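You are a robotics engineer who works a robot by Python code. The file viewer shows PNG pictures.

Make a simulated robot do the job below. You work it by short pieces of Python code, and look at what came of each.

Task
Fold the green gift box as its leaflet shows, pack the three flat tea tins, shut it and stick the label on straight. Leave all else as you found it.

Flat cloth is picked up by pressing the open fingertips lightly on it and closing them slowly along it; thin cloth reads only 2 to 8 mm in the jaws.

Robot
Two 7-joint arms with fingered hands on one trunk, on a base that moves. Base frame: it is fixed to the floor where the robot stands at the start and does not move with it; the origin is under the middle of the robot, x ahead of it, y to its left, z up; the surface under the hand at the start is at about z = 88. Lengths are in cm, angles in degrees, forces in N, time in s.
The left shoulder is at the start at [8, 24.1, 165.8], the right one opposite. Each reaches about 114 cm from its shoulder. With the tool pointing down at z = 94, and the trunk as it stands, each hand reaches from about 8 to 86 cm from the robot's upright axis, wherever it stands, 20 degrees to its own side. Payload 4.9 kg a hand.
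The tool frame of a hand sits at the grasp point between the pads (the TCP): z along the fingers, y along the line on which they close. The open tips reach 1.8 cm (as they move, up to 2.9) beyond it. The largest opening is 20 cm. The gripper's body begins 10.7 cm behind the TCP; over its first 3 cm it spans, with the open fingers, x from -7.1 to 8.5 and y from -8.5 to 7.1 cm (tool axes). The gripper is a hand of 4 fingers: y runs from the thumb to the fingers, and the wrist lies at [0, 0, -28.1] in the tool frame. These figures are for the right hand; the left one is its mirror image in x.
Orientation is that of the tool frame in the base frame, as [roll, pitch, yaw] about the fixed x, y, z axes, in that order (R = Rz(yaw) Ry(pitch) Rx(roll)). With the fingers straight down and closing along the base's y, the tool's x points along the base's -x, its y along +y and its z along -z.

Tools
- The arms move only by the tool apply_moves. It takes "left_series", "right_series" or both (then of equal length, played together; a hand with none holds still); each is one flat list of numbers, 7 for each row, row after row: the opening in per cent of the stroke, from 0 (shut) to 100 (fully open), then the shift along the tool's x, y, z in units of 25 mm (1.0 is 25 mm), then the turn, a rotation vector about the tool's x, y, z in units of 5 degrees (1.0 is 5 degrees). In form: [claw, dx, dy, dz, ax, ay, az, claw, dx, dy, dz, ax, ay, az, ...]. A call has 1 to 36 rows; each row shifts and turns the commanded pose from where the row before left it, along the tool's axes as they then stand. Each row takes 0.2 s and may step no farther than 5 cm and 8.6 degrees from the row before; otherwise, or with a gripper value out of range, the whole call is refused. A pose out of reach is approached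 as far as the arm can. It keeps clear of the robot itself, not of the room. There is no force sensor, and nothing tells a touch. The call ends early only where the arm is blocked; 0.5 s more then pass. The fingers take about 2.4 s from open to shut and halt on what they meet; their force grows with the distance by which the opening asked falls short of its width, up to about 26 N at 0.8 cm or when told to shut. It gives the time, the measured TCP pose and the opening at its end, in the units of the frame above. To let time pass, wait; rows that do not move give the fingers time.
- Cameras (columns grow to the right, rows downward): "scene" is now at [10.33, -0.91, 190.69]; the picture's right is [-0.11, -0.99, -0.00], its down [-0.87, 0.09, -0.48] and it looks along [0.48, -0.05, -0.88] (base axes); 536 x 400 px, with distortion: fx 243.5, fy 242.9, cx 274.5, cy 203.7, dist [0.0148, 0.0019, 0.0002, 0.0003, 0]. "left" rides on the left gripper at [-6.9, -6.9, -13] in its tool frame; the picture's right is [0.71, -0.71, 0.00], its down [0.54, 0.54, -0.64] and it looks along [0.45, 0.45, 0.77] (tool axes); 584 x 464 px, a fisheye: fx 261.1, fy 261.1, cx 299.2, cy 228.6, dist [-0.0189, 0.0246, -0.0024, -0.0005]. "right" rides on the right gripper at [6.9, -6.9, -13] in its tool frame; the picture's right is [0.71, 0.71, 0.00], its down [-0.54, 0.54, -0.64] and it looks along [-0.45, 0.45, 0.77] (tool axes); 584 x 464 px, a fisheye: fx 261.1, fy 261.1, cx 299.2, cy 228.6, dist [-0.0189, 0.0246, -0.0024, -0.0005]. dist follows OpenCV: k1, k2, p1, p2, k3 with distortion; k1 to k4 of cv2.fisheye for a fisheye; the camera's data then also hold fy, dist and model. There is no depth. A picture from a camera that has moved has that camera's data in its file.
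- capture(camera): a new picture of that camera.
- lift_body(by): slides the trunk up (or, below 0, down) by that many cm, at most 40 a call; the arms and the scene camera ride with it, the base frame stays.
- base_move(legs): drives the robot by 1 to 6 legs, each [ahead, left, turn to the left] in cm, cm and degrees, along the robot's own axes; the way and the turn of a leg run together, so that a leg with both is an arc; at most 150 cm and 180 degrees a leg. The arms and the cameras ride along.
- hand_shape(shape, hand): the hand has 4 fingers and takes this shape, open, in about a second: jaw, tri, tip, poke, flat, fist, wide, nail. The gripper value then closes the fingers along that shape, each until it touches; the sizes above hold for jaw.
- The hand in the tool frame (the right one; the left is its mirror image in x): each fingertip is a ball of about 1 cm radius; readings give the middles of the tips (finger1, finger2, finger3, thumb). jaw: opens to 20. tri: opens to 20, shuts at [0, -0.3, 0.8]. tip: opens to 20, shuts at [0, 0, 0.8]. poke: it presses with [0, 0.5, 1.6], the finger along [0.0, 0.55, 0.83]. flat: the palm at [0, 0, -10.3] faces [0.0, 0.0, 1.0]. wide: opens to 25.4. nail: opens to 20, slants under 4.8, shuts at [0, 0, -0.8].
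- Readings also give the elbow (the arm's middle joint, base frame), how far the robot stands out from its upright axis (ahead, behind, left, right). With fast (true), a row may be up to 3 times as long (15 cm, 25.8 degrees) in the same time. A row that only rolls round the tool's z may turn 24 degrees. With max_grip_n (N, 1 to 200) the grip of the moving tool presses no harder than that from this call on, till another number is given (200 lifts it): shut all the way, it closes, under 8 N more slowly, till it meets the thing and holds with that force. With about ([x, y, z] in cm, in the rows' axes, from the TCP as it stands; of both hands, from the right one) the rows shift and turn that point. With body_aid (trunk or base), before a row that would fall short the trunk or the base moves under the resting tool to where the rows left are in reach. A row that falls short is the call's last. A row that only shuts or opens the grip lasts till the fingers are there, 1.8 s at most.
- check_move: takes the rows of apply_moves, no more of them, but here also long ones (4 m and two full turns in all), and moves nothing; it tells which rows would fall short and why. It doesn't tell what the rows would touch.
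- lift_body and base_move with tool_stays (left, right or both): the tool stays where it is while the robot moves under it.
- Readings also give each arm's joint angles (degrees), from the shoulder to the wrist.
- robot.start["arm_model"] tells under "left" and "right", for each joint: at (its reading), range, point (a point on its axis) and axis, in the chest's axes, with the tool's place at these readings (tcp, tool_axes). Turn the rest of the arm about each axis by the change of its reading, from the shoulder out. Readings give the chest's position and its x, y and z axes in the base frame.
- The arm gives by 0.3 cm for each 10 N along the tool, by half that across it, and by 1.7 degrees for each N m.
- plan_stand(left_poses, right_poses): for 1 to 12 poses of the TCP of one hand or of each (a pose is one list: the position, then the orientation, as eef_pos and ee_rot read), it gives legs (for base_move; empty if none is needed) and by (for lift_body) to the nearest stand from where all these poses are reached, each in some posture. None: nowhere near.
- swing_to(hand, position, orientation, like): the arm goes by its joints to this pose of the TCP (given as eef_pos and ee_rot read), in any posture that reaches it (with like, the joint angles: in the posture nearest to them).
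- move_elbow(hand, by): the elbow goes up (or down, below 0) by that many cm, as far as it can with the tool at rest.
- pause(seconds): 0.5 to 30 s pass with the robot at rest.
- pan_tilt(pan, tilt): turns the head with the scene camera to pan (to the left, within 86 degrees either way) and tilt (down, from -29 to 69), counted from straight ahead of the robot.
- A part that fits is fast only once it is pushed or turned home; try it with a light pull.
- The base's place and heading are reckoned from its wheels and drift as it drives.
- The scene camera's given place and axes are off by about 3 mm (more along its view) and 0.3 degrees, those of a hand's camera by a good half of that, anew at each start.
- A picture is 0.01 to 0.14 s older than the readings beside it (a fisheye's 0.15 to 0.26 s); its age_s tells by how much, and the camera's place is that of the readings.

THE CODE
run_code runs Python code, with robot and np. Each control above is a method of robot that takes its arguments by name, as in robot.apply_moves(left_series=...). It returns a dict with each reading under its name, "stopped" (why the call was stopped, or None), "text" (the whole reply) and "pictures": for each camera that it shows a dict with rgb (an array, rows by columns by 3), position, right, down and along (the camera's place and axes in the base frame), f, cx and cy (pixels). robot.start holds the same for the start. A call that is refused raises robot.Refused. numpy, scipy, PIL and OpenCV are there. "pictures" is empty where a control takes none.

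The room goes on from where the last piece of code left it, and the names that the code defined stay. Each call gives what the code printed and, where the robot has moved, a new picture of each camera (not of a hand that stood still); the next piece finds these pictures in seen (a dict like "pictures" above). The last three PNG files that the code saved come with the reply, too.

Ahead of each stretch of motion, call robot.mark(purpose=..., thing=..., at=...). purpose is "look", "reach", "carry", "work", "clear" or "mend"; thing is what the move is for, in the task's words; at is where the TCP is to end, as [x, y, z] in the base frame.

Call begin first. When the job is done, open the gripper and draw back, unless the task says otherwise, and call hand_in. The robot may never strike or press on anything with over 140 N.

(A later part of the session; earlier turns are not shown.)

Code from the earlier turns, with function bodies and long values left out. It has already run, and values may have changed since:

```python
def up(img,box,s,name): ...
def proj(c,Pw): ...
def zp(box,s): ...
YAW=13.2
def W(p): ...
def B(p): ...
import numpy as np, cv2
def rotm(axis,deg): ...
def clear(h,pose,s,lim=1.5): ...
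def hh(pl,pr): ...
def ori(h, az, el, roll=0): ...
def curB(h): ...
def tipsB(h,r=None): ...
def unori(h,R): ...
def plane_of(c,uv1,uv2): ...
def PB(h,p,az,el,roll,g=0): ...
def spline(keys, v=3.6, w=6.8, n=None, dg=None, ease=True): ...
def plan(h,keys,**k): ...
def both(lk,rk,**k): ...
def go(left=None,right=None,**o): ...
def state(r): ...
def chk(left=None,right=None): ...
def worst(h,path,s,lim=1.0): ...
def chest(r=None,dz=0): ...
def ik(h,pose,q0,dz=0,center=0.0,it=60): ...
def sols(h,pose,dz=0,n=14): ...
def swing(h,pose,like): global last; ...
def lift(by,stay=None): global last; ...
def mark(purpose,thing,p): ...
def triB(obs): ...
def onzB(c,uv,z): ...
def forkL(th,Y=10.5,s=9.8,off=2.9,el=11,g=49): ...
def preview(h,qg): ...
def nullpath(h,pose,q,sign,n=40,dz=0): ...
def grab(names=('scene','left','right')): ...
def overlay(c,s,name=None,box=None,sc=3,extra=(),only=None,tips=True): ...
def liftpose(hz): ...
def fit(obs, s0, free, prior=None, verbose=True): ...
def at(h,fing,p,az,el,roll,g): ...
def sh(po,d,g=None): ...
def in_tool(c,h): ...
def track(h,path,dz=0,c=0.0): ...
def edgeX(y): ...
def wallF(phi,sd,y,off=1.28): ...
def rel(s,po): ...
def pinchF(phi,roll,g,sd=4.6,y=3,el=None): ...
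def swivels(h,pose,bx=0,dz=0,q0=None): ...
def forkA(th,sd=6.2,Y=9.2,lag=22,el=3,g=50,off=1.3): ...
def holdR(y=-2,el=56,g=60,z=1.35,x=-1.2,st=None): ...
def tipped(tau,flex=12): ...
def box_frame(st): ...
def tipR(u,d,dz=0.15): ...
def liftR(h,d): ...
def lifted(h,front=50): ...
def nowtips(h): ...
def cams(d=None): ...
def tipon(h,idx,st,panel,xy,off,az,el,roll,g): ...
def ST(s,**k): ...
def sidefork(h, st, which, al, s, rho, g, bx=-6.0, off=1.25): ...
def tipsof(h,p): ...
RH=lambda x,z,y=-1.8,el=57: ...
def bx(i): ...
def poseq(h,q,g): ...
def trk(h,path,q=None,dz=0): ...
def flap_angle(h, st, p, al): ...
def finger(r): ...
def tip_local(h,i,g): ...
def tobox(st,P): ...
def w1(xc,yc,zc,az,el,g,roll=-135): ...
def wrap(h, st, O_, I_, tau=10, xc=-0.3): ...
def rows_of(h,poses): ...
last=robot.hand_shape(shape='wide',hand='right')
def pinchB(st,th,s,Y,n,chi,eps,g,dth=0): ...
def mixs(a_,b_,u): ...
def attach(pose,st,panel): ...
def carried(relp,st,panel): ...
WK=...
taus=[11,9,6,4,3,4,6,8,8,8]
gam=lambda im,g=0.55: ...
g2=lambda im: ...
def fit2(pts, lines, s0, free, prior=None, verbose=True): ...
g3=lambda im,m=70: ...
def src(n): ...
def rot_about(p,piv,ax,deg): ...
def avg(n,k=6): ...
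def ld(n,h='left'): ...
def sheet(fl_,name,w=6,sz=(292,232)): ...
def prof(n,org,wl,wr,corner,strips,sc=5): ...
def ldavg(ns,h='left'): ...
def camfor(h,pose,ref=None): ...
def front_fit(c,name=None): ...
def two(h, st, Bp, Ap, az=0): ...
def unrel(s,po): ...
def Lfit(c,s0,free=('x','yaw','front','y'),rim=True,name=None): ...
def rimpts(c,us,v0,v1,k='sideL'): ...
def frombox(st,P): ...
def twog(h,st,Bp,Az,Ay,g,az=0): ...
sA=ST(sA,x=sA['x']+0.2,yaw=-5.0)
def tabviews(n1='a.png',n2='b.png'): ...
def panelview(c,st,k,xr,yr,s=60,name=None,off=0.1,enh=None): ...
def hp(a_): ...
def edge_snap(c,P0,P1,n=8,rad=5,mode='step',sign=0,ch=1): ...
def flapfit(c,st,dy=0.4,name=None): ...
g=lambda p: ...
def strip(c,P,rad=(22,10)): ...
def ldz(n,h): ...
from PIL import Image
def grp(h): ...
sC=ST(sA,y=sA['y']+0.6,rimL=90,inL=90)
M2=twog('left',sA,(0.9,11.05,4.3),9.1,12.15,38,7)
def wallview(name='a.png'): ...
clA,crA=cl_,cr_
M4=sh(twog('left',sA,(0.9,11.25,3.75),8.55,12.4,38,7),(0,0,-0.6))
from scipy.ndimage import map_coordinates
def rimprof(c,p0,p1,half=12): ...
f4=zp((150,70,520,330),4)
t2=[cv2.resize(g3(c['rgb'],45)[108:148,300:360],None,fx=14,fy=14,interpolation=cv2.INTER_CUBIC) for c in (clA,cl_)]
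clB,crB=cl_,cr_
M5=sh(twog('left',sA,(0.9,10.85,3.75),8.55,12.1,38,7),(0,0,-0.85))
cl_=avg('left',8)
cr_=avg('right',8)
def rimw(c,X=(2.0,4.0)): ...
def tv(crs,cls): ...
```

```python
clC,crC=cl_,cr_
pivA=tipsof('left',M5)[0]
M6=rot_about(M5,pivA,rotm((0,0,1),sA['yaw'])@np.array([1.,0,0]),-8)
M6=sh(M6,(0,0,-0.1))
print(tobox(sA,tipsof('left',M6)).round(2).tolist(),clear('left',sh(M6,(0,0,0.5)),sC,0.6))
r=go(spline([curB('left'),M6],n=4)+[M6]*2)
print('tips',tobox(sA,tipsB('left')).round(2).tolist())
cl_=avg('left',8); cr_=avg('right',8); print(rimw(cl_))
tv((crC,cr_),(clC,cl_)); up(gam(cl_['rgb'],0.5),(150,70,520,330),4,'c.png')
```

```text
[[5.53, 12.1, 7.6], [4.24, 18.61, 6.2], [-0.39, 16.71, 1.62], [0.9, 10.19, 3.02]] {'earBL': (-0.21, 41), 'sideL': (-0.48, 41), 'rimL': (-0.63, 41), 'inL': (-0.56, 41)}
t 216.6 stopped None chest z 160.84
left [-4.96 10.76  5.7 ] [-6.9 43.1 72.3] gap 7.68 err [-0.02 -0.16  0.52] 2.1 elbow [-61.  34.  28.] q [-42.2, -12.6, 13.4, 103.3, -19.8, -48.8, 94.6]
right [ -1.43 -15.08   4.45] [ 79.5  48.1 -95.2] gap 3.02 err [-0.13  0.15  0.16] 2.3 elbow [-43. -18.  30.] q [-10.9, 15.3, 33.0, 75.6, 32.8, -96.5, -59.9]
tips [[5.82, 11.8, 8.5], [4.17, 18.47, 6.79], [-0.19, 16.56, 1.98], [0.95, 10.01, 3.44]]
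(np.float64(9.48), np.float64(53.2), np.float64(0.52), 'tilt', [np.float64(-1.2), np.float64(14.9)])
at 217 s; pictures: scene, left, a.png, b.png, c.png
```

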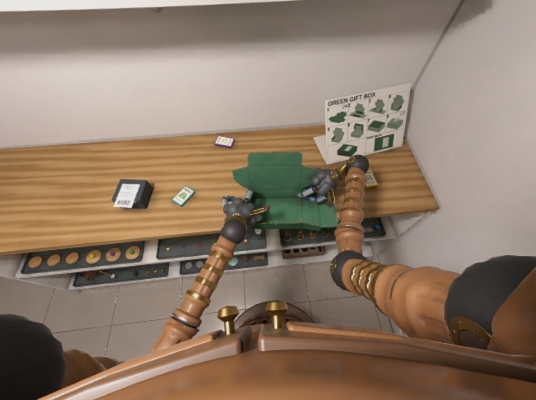

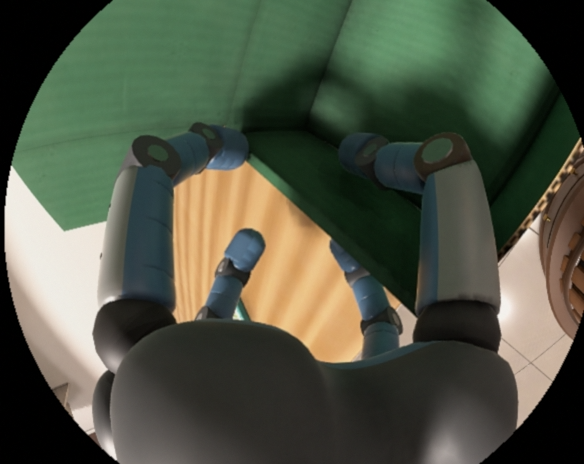

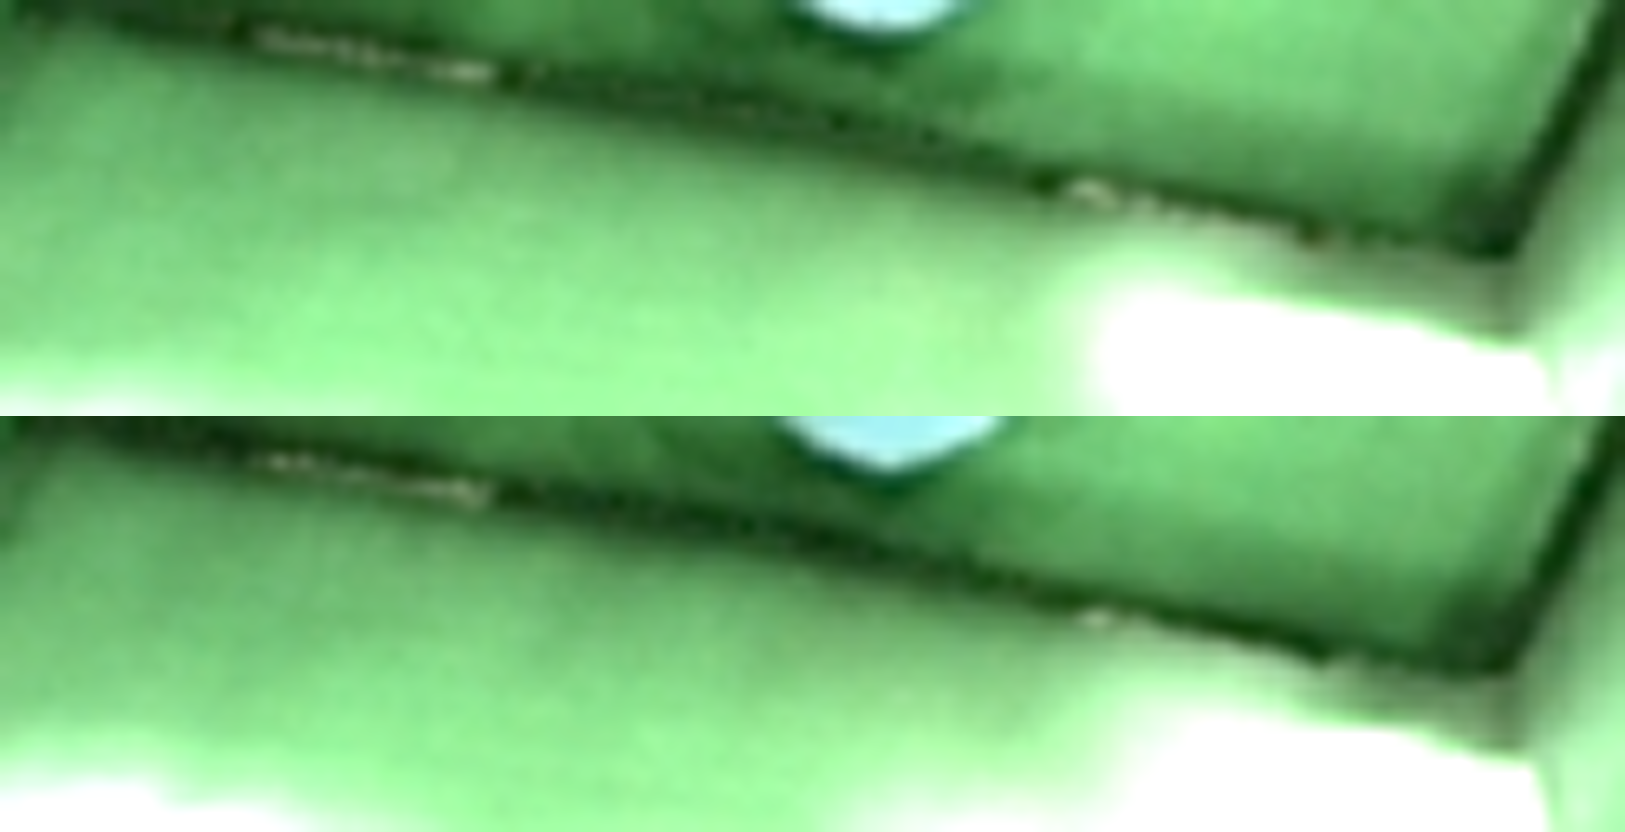

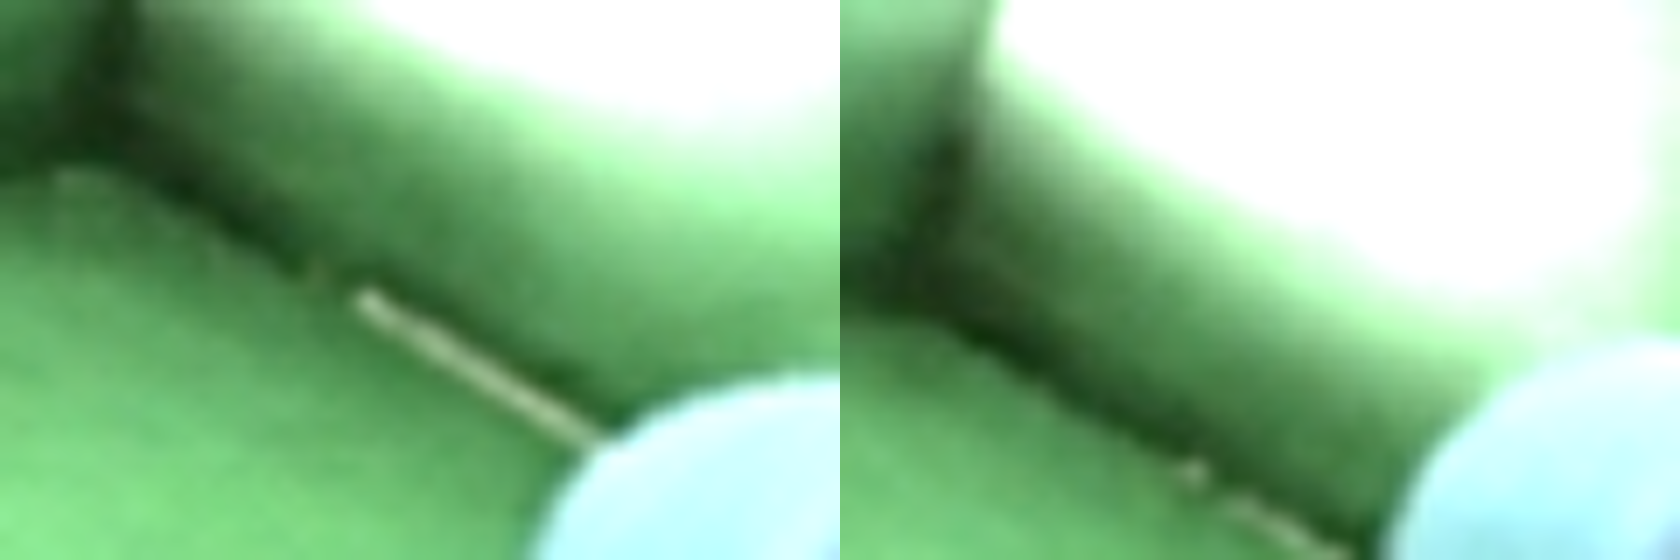

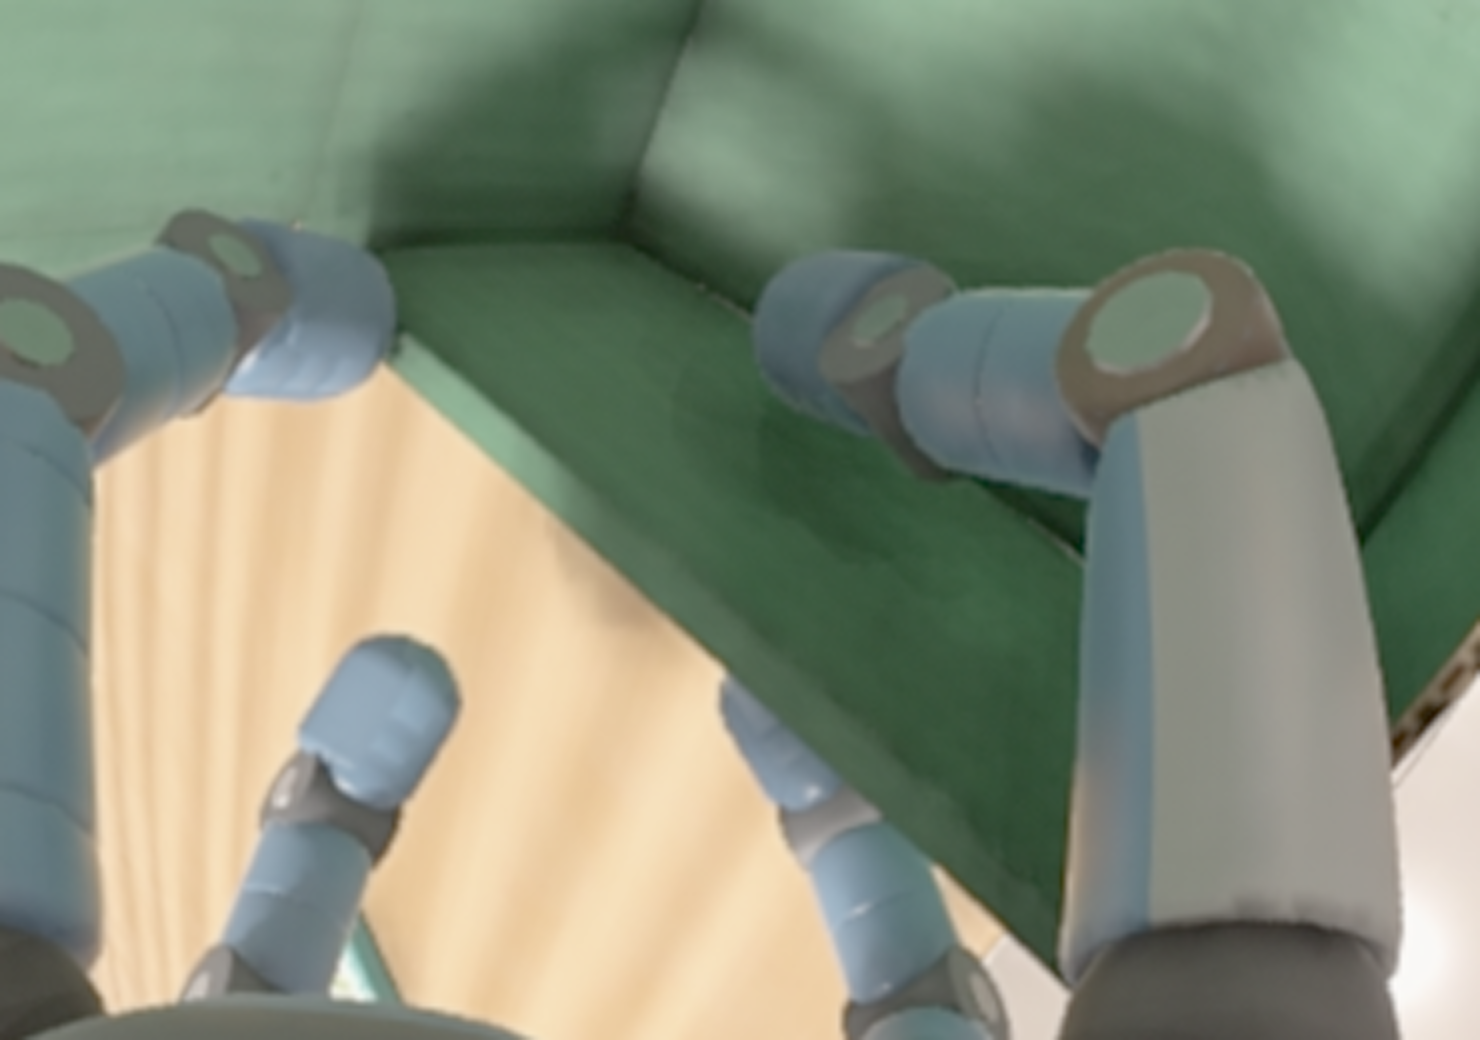

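```python
clD,crD=cl_,cr_
M7=sh(M6,(0,0.1,-0.35))
r=go(spline([curB('left'),M7],n=2)+[M7]*3)
print('tips',tobox(sA,tipsB('left')).round(2).tolist())
cl_=avg('left',8); cr_=avg('right',8); print(rimw(cl_))
tv((crD,cr_),(clD,cl_))
```

```text
t 218.1 stopped None chest z 160.84
left [-4.69 10.85  5.74] [-7.3 42.5 71.8] gap 7.69 err [ 0.26 -0.17  0.91] 2.9 elbow [-61.  34.  28.] q [-42.1, -12.6, 13.5, 103.0, -19.9, -47.7, 94.8]
right [ -1.44 -15.09   4.45] [ 79.5  48.1 -95.2] gap 2.99 err [-0.15  0.15  0.16] 2.3 elbow [-43. -18.  30.] q [-10.9, 15.4, 33.0, 75.5, 32.8, -96.5, -59.9]
tips [[5.95, 12.04, 8.51], [4.43, 18.6, 6.83], [0.12, 16.64, 1.98], [1.24, 10.11, 3.51]]
(np.float64(9.72), np.float64(53.8), np.float64(0.534), 'tilt', [np.float64(-2.8), np.float64(14.3)])
at 218 s; pictures: scene, a.png, b.png
```

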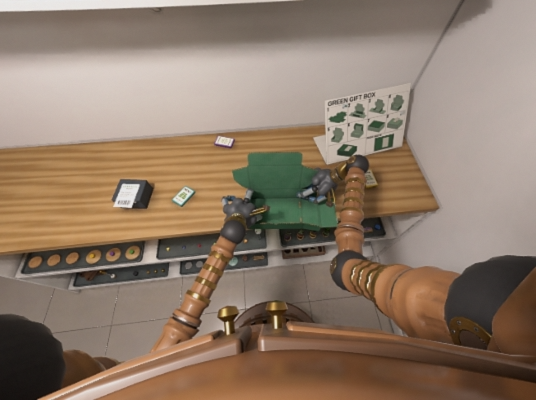

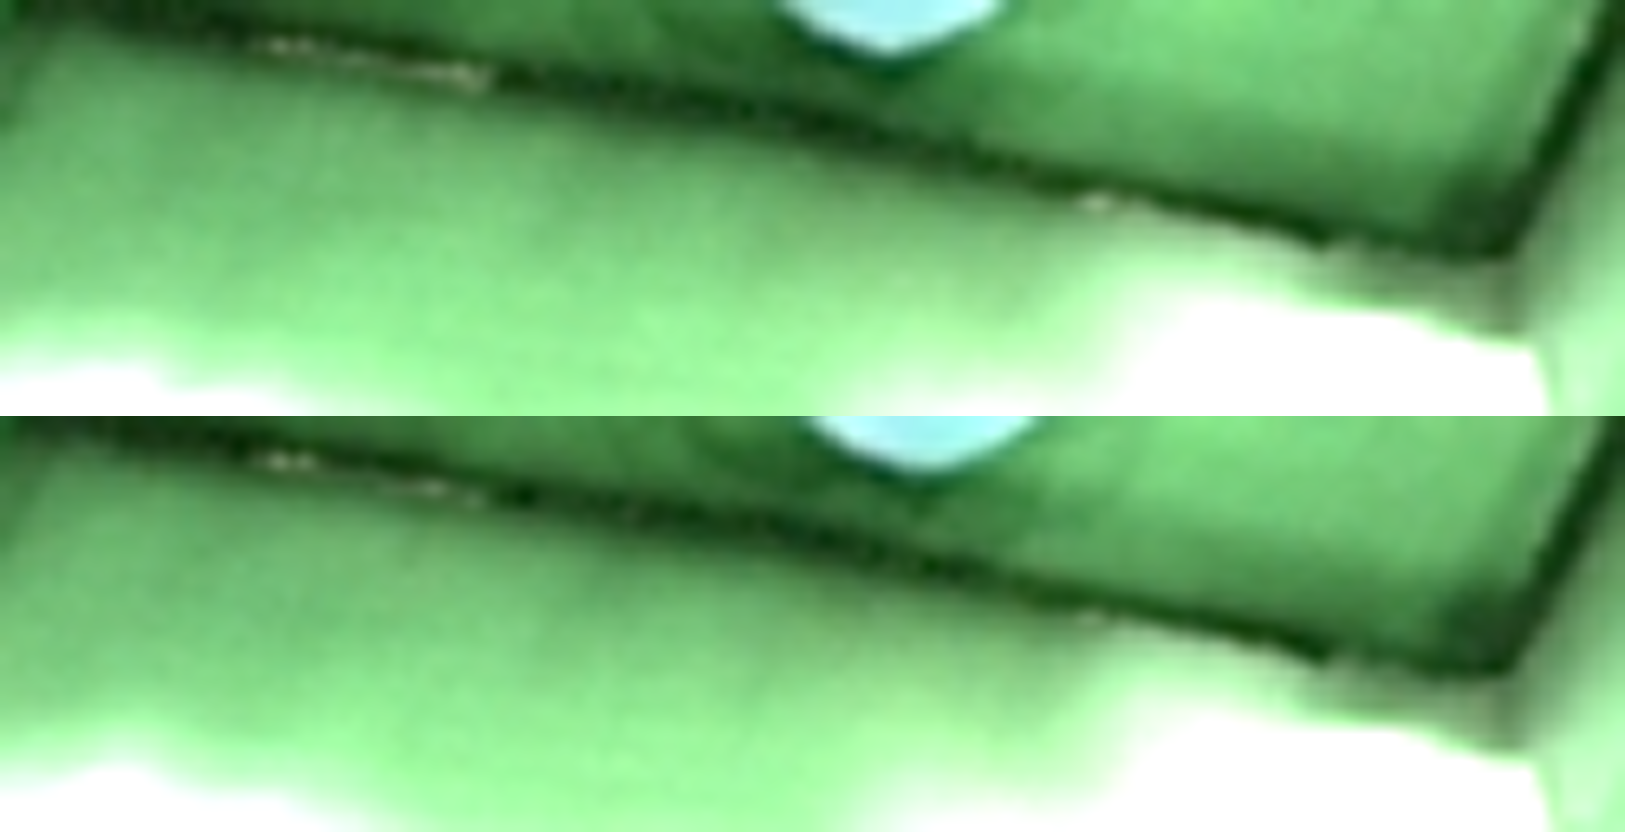

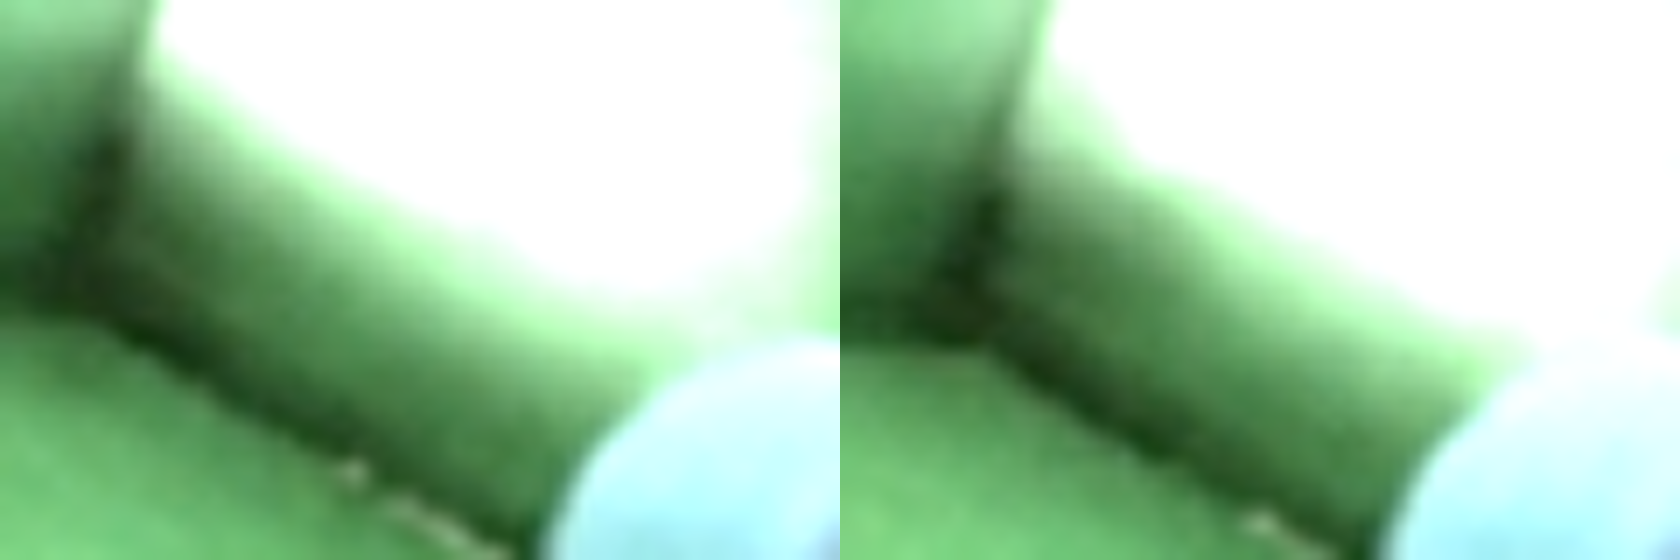

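```python
clE,crE=cl_,cr_
M8=sh(M7,(0.1,-0.2,1.9))
mark('clear','left inner wall of the gift box',M8[0])
r=go(spline([curB('left'),M8],n=5)+[M8]*3)
print('tips',tobox(sA,tipsB('left')).round(2).tolist())
cl_=avg('left',8); cr_=avg('right',8); print(rimw(cl_))
tv((crE,cr_),(clE,cl_)); up(gam(cl_['rgb'],0.5),(150,70,520,330),4,'c.png')
```

```text
t 220.2 stopped None chest z 160.77
left [-5.05 10.74  6.7 ] [-6.5 44.3 72.9] gap 7.52 err [-0.21 -0.08 -0.03] 0.9 elbow [-61.  34.  28.] q [-42.0, -12.2, 13.3, 105.0, -18.8, -51.9, 92.9]
right [ -1.43 -15.07   4.45] [ 79.6  48.3 -95.2] gap 3.08 err [-0.13  0.16  0.16] 2.1 elbow [-43. -19.  30.] q [-10.9, 15.3, 33.0, 75.7, 32.8, -96.6, -59.8]
tips [[4.79, 12.21, 8.74], [4.11, 18.44, 7.78], [-0.35, 16.56, 3.04], [0.82, 10.0, 4.43]]
(np.float64(9.66), np.float64(55.6), np.float64(0.564), 'tilt', [np.float64(-6.1), np.float64(13.5)])
at 220 s; pictures: scene, left, a.png, b.png, c.png
```

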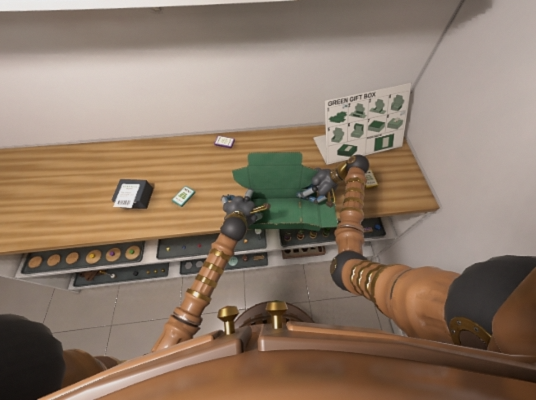

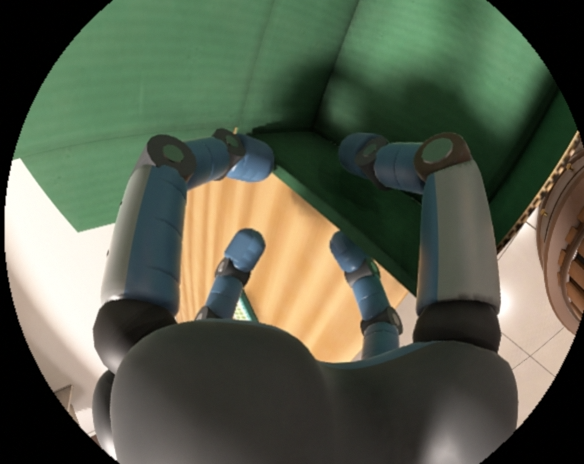

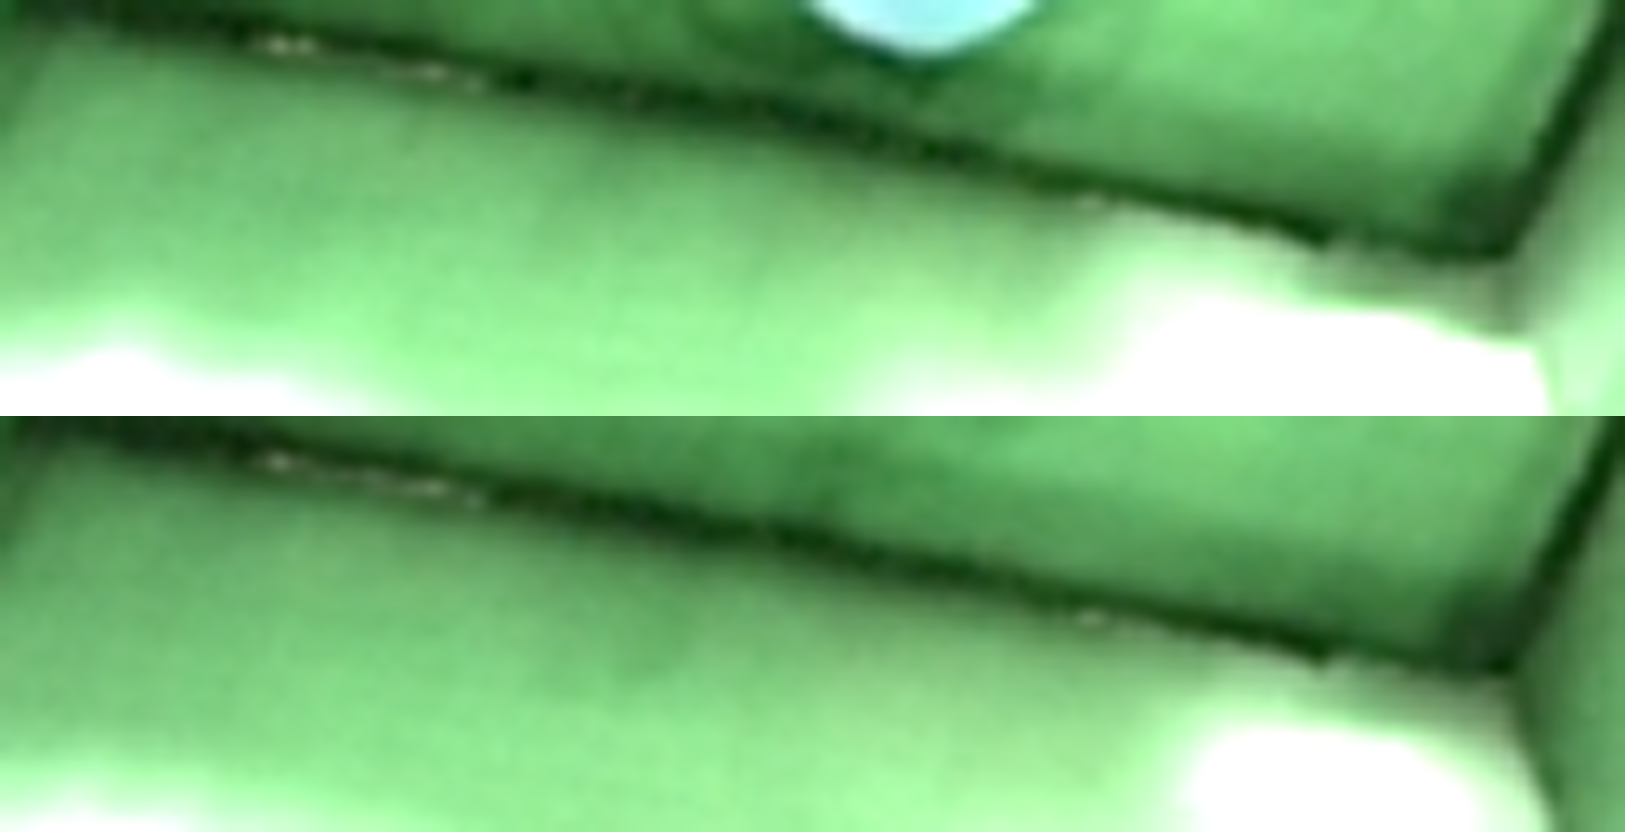

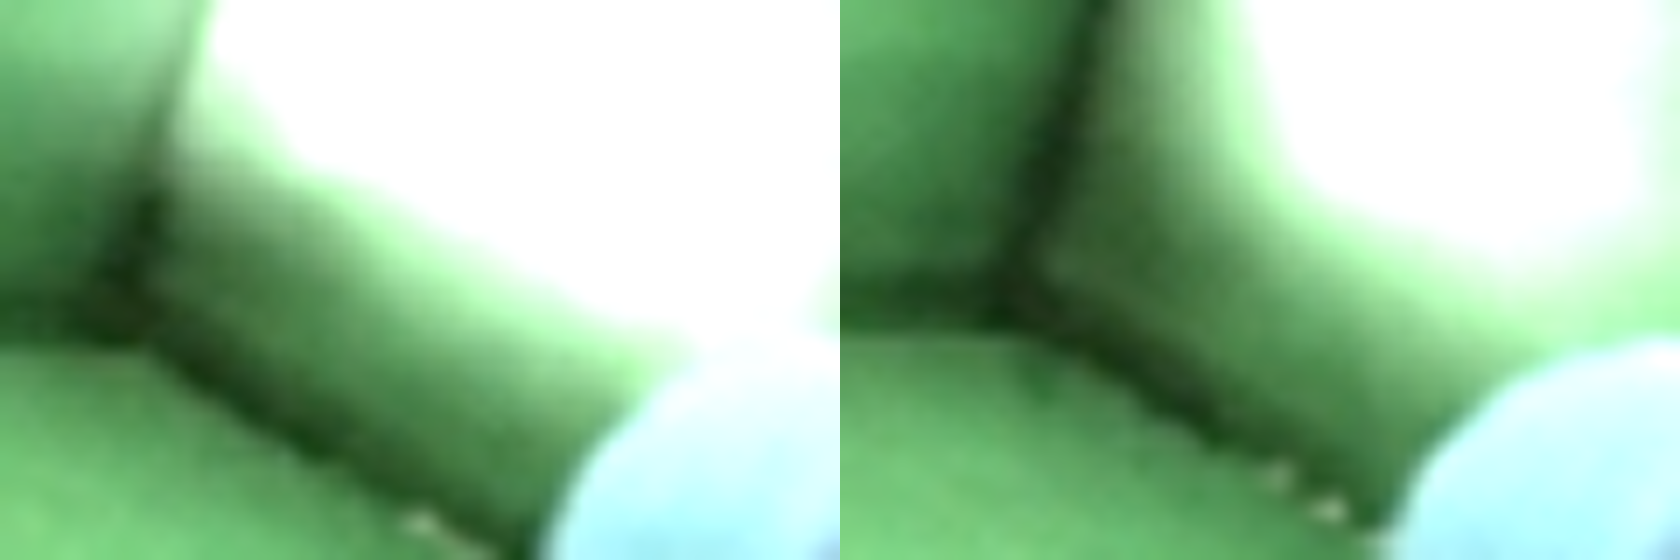

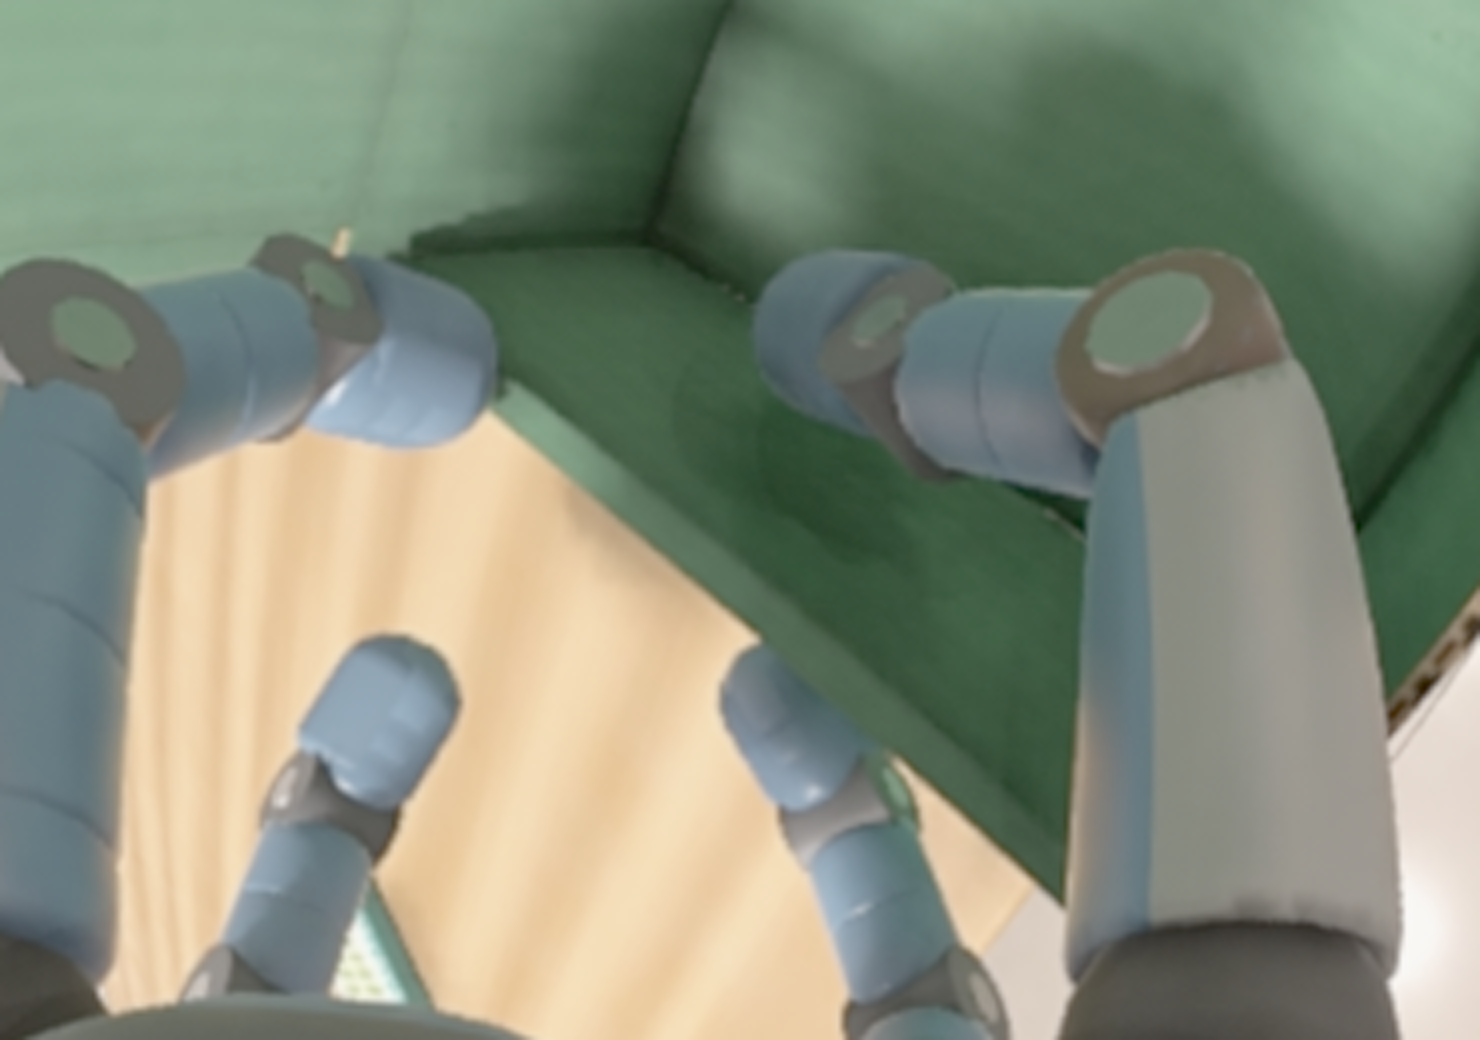

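```python
def pp(h,k,st=None):
    k2=unrel(st,k) if st else k
    return (k2[0].round(1).tolist(),unori(h,k2[1]).tolist(),round(float(k[2])))
for nm in ('ph1','ph2','wk','keysL','kl','entry'):
    v_=globals()[nm]
    try:
        print(nm,len(v_))
        for k in v_[:16]: print('   ',pp('left',k))
    except Exception as e: print(nm,'ERR',e,type(v_))
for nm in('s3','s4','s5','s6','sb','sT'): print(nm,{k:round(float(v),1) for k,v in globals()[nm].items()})
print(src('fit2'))
```

```text
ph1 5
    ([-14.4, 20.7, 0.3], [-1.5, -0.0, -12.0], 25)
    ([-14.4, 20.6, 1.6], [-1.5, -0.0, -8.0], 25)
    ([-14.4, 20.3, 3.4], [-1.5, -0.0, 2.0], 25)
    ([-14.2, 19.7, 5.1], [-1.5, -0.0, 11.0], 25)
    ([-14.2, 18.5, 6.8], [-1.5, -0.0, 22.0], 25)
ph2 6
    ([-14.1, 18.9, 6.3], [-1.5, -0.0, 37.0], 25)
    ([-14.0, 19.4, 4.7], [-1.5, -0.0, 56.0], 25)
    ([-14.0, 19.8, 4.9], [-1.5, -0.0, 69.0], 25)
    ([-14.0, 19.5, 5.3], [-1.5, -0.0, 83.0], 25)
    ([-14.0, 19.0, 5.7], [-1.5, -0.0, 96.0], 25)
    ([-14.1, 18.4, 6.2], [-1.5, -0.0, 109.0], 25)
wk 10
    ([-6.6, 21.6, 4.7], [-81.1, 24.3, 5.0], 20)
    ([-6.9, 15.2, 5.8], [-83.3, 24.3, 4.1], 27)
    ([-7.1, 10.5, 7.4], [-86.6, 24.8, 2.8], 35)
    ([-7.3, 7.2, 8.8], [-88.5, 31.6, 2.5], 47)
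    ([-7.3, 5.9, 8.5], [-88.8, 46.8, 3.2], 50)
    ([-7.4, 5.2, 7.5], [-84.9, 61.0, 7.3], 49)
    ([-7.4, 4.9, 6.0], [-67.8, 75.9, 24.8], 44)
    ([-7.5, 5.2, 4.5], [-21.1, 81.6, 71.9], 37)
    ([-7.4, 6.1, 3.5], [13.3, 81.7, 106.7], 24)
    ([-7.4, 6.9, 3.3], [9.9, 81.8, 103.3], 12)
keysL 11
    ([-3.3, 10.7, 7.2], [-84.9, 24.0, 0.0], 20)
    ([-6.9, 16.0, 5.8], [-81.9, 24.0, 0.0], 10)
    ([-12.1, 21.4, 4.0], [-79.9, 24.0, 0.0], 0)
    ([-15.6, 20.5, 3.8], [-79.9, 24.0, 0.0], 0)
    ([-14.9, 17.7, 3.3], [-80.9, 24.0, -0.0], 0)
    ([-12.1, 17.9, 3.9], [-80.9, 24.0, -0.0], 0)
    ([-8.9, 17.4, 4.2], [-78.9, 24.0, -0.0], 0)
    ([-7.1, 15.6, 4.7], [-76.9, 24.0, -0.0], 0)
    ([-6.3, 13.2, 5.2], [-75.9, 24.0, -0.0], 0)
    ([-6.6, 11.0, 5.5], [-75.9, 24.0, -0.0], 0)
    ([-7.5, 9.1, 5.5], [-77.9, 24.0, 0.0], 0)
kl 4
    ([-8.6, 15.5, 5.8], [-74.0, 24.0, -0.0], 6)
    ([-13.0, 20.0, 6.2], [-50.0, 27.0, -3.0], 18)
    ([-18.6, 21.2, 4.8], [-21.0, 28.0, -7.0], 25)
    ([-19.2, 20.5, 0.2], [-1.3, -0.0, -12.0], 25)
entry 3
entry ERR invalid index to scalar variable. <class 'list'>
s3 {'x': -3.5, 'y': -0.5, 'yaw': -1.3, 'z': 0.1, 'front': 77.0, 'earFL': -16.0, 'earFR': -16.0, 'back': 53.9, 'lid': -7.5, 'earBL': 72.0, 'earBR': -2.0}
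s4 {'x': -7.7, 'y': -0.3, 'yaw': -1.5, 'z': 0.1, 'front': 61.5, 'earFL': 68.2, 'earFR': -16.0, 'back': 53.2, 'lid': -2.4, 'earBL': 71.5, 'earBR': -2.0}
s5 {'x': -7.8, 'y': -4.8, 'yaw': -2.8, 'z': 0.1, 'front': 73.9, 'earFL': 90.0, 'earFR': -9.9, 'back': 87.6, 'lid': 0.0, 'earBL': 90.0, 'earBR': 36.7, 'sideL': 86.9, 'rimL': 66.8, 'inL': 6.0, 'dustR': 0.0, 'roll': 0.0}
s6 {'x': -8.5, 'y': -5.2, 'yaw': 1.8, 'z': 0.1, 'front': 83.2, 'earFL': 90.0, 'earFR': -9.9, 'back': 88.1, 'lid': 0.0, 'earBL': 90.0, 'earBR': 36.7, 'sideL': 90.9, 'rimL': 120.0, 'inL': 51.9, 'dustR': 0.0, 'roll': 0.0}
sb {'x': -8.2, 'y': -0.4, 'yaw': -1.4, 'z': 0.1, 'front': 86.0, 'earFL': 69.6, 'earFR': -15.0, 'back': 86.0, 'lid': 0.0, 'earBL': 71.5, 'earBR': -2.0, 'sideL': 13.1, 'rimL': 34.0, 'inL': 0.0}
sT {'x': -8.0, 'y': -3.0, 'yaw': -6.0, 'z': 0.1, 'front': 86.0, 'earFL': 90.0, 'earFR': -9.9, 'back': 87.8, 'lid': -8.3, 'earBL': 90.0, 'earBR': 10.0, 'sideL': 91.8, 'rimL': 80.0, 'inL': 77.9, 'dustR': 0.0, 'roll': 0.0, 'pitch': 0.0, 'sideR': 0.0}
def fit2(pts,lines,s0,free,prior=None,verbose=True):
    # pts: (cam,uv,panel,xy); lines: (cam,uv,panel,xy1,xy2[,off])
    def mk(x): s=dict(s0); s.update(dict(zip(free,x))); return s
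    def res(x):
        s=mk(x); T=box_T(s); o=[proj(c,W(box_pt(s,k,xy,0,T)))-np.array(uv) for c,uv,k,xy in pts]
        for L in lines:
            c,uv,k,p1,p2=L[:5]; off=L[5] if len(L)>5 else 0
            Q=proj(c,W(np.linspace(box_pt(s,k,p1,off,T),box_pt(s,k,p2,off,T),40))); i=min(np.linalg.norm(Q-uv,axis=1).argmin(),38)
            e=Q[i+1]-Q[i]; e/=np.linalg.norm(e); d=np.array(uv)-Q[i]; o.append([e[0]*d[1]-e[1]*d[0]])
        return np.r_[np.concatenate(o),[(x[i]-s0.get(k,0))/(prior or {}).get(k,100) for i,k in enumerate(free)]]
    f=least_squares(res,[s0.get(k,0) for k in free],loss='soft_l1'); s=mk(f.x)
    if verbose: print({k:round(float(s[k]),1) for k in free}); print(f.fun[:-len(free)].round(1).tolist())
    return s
at 220 s; pictures: none, as the robot has not moved
```

```python
sD=ST(sA,y=sA['y']+0.55,x=sA['x']-0.1,rimL=90,inL=90,back=88,front=86,earBR=10)
def holdL(st,x=-0.8,y=4.5,z=1.35,az=-15,el=66,roll=0,g=38): return rel(st,at('left',(1,2),[x,y,z],az,el,roll,g))
def mirror(k,st_from=None):
    # mirror a left pose (box frame) to a right pose (box frame)
    M=np.diag([1,-1,1.]); return [M@k[0],M@k[1]@np.diag([-1,1,1.]),k[2]]
RM=[rel(sD,mirror(unrel(sC,k))) for k in (M2,M6,M8)]
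RW=[wrap('right',sD,O_,I_,tau=t_) for (O_,I_,_,_),t_ in zip(WK,taus)] if False else None
```

```text
at 220 s; pictures: none, as the robot has not moved
```

```python
RW=[wrap('right',sD,O_,I_,tau=t_) for (O_,I_,_,_),t_ in zip(WK,taus)]
for kw in (dict(),dict(y=5.5,az=-10),dict(y=5.5,az=0,el=68),dict(y=5,az=-20,el=68,roll=-10),dict(y=5.5,az=-10,el=68,roll=-8)):
    H_=holdL(sD,**kw); print(kw,tobox(sD,tipsof('left',H_)).round(1).tolist(),clear('left',H_,sD,1.5))
    print('    hh',[hh(H_,k) for k in RW],[hh(H_,k) for k in RM], hh(H_,curB('right')))
```

```text
{} [[6.1, 6.2, 4.1], [0.1, 7.8, 1.4], [-1.7, 1.2, 1.4], [4.3, -0.4, 4.1]] {'base': (0.07, 13), 'front': (0.08, 4), 'back': (-0.03, 37), 'lid': (0.16, 36), 'earFL': (-0.75, 19), 'sideL': (-0.5, 19), 'rimL': (-0.61, 18), 'inL': (-1.15, 19), 'table': (0.35, 13)}
Traceback (most recent call last):
  File "code221", line 4, in <module>
    print('    hh',[hh(H_,k) for k in RW],[hh(H_,k) for k in RM], hh(H_,curB('right')))
                                                                        ~~~~^^^^^^^^^
  File "code13", line 104, in curB
    def curB(h): return toB(cmd[h])
                        ~~~^^^^^^^^
  File "code13", line 103, in toB
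    def toB(pose): return [B(pose[0]),RW.T@pose[1],pose[2]]
                           ~^^^^^^^^^
  File "code11", line 4, in B
    def B(p): return (np.asarray(p,float)-O)@RW
                     ~~~~~~~~~~~~~~~~~~~~~~~^~~
ValueError: setting an array element with a sequence. The requested array has an inhomogeneous shape after 2 dimensions. The detected shape was (10, 3) + inhomogeneous part.
at 220 s; pictures: none, as the robot has not moved
```

```python
WRAPR=RW; RW=rotm((0,0,1),YAW); state(last)
PROTECT={k:globals()[k] for k in('RW','O','YAW','W','B','cmd','GS','AM','SX')}
for kw in (dict(x=-1,y=3,az=0,el=66,g=30),dict(x=-1,y=4,az=0,el=66,g=25),dict(x=-0.8,y=4,az=-10,el=66,g=25),dict(x=-0.5,y=4,az=0,el=64,g=20),dict(x=-0.5,y=4.5,az=0,el=64,g=20,roll=-5)):
    H_=holdL(sD,**kw); print(kw,tobox(sD,tipsof('left',H_)).round(1).tolist(),clear('left',H_,sD,1.5))
    print('    hh',[hh(H_,k) for k in WRAPR],[hh(H_,k) for k in RM], hh(H_,curB('right')))
```

```text
t 220.2 stopped None chest z 160.77
left [-5.05 10.74  6.7 ] [-6.5 44.3 72.9] gap 7.52 err [-0.21 -0.08 -0.03] 0.9 elbow [-61.  34.  28.] q [-42.0, -12.2, 13.3, 105.0, -18.8, -51.9, 92.9]
right [ -1.43 -15.07   4.45] [ 79.6  48.3 -95.2] gap 3.08 err [-0.13  0.16  0.16] 2.1 elbow [-43. -19.  30.] q [-10.9, 15.3, 33.0, 75.7, 32.8, -96.6, -59.8]
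{'x': -1, 'y': 3, 'az': 0, 'el': 66, 'g': 30} [[4.2, 5.8, 3.7], [-1.0, 5.8, 1.4], [-1.0, 0.2, 1.4], [4.2, 0.2, 3.7]] {'base': (0.07, 13), 'front': (0.77, 17), 'table': (0.35, 13)}
    hh [20.2, 13.7, 8.7, 4.3, 2.7, 1.7, 0.7, -2.2, -3.4, -3.0] [-1.3, -0.7, 0.0] 7.5
{'x': -1, 'y': 4, 'az': 0, 'el': 66, 'g': 25} [[3.5, 6.5, 3.4], [-1.0, 6.5, 1.4], [-1.0, 1.5, 1.4], [3.5, 1.5, 3.4]] {'base': (0.07, 13), 'front': (0.6, 17), 'earFL': (1.47, 19), 'rimL': (1.34, 18), 'inL': (1.07, 19), 'table': (0.35, 13)}
    hh [21.5, 14.9, 9.5, 5.2, 3.5, 2.7, 1.8, -1.8, -3.1, -2.3] [-0.7, 0.0, 0.7] 8.8
{'x': -0.8, 'y': 4, 'az': -10, 'el': 66, 'g': 25} [[4.1, 5.7, 3.4], [-0.4, 6.4, 1.4], [-1.2, 1.6, 1.4], [3.2, 0.8, 3.4]] {'base': (0.07, 13), 'front': (0.09, 3), 'earFL': (0.74, 19), 'sideL': (0.99, 19), 'rimL': (0.55, 17), 'inL': (0.34, 19), 'table': (0.35, 13)}
    hh [21.4, 14.8, 9.6, 5.8, 3.6, 2.5, 1.8, -1.8, -3.2, -2.3] [-0.3, 0.5, 1.1] 8.2
{'x': -0.5, 'y': 4, 'az': 0, 'el': 64, 'g': 20} [[3.3, 6.1, 3.2], [-0.5, 6.1, 1.4], [-0.5, 1.9, 1.4], [3.3, 1.9, 3.2]] {'base': (0.07, 13), 'front': (0.66, 2), 'inL': (1.35, 19), 'table': (0.35, 13)}
    hh [21.6, 14.8, 9.4, 5.1, 3.4, 2.5, 1.6, -1.7, -3.2, -2.4] [-0.6, 0.1, 0.9] 9.1
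{'x': -0.5, 'y': 4.5, 'az': 0, 'el': 64, 'g': 20, 'roll': -5} [[3.1, 7.0, 3.1], [-0.7, 6.6, 1.3], [-0.3, 2.4, 1.4], [3.5, 2.8, 3.3]] {'base': (-0.01, 27), 'front': (0.3, 16), 'earBL': (1.44, 35), 'earFL': (1.49, 19), 'rimL': (0.89, 35), 'inL': (0.89, 35), 'table': (0.27, 27)}
    hh [21.9, 15.4, 10.1, 5.8, 4.1, 3.2, 2.3, -1.1, -2.3, -1.6] [-0.1, 0.7, 1.3] 10.2
at 220 s; pictures: none, as the robot has not moved
```

```python
HL=holdL(sD,x=-0.6,y=4.6,az=0,el=66,g=24)
c0=curB('left')
w1=[c0[0]+[-1.0,-0.3,3.2],ori('left',-6,50,66),38]
w2=[c0[0]+[-1.0,-1.5,7.0],ori('left',-5,57,45),34]
w3=sh(HL,(-0.6,1.2,9.0)); w3[1]=ori('left',-5,64,12); w3[2]=27
w4=sh(HL,(0,0,4.5))
pl=spline([c0,w1,w2,w3,w4,sh(HL,(0,0,0.5))],v=2.8,w=7)
print(len(pl),worst('left',pl,sD,1.0),min(hh(p,curB('right')) for p in pl))
for i,p in enumerate(pl): print(i,clear('left',p,sD,0.9))
chk(pl); track('left',pl)
```

```text
14 {'inL': (0.53, 19, 13), 'rimL': (0.57, 19, 12), 'base': (0.57, 13, 13), 'earFL': (0.93, 19, 13), 'table': (0.85, 13, 13)} 9.5
0 {}
1 {}
2 {}
3 {}
4 {}
5 {}
6 {}
7 {}
8 {}
9 {}
10 {}
11 {}
12 {'rimL': (0.57, 19), 'inL': (0.57, 19)}
13 {'base': (0.57, 13), 'rimL': (0.69, 18), 'inL': (0.53, 19), 'table': (0.85, 13)}
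every row is in reach
left fingertips at the last pose, as now bent (base frame): [[66.1, 3.1, 92.0], [60.4, 2.9, 89.2], [61.4, -3.8, 89.2], [67.5, -2.9, 92.0]]
track left end q [-41.   3.   9.  94. -12. -76. 164.] elbow [-53.  25.  28.] min margin 8 max err 0.0
at 220 s; pictures: scene
```

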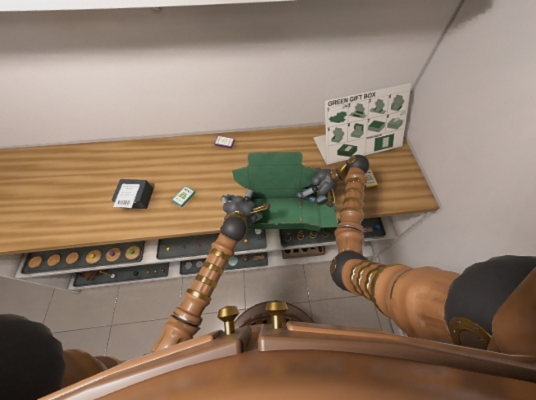

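```python
HL=holdL(sD,x=-0.6,y=4.2,az=0,el=66,g=24)
w3=sh(HL,(-0.6,1.2,9.0)); w3[1]=ori('left',-5,64,12); w3[2]=27
HLp=sh(HL,(0,0,-0.35))
pl=spline([c0,w1,w2,w3,sh(HL,(0,0,4.5)),sh(HL,(0,0,0.5))],v=2.8,w=7)+[HL,HLp,HLp]
mark('reach','gift box floor, to hold it',HLp[0])
r=go(pl)
print('tips',tobox(sD,tipsB('left')).round(2).tolist())
cl_=avg('left',4); cr_=avg('right',6)
overlay(dict(cl_,rgb=gam(cl_['rgb'],0.6)),sD,'a.png',sc=2); wallview('b.png')
```

```text
t 224.1 stopped None chest z 160.79
left [-6.71  1.32  3.03] [-4.6 65.7  0.3] gap 4.79 err [-0.04 -0.04  0.32] 0.3 elbow [-53.  26.  29.] q [-39.2, 2.6, 6.2, 93.5, -12.4, -74.8, 165.1]
right [ -1.43 -15.27   4.42] [ 79.5  48.  -95.1] gap 3.06 err [-0.14 -0.03  0.13] 2.4 elbow [-43. -19.  30.] q [-10.8, 15.3, 33.0, 75.5, 33.0, -96.5, -60.0]
tips [[3.81, 6.58, 3.32], [-0.43, 6.43, 1.5], [-0.35, 1.85, 1.58], [3.82, 1.77, 3.34]]
at 224 s; pictures: scene, left, a.png, b.png
```

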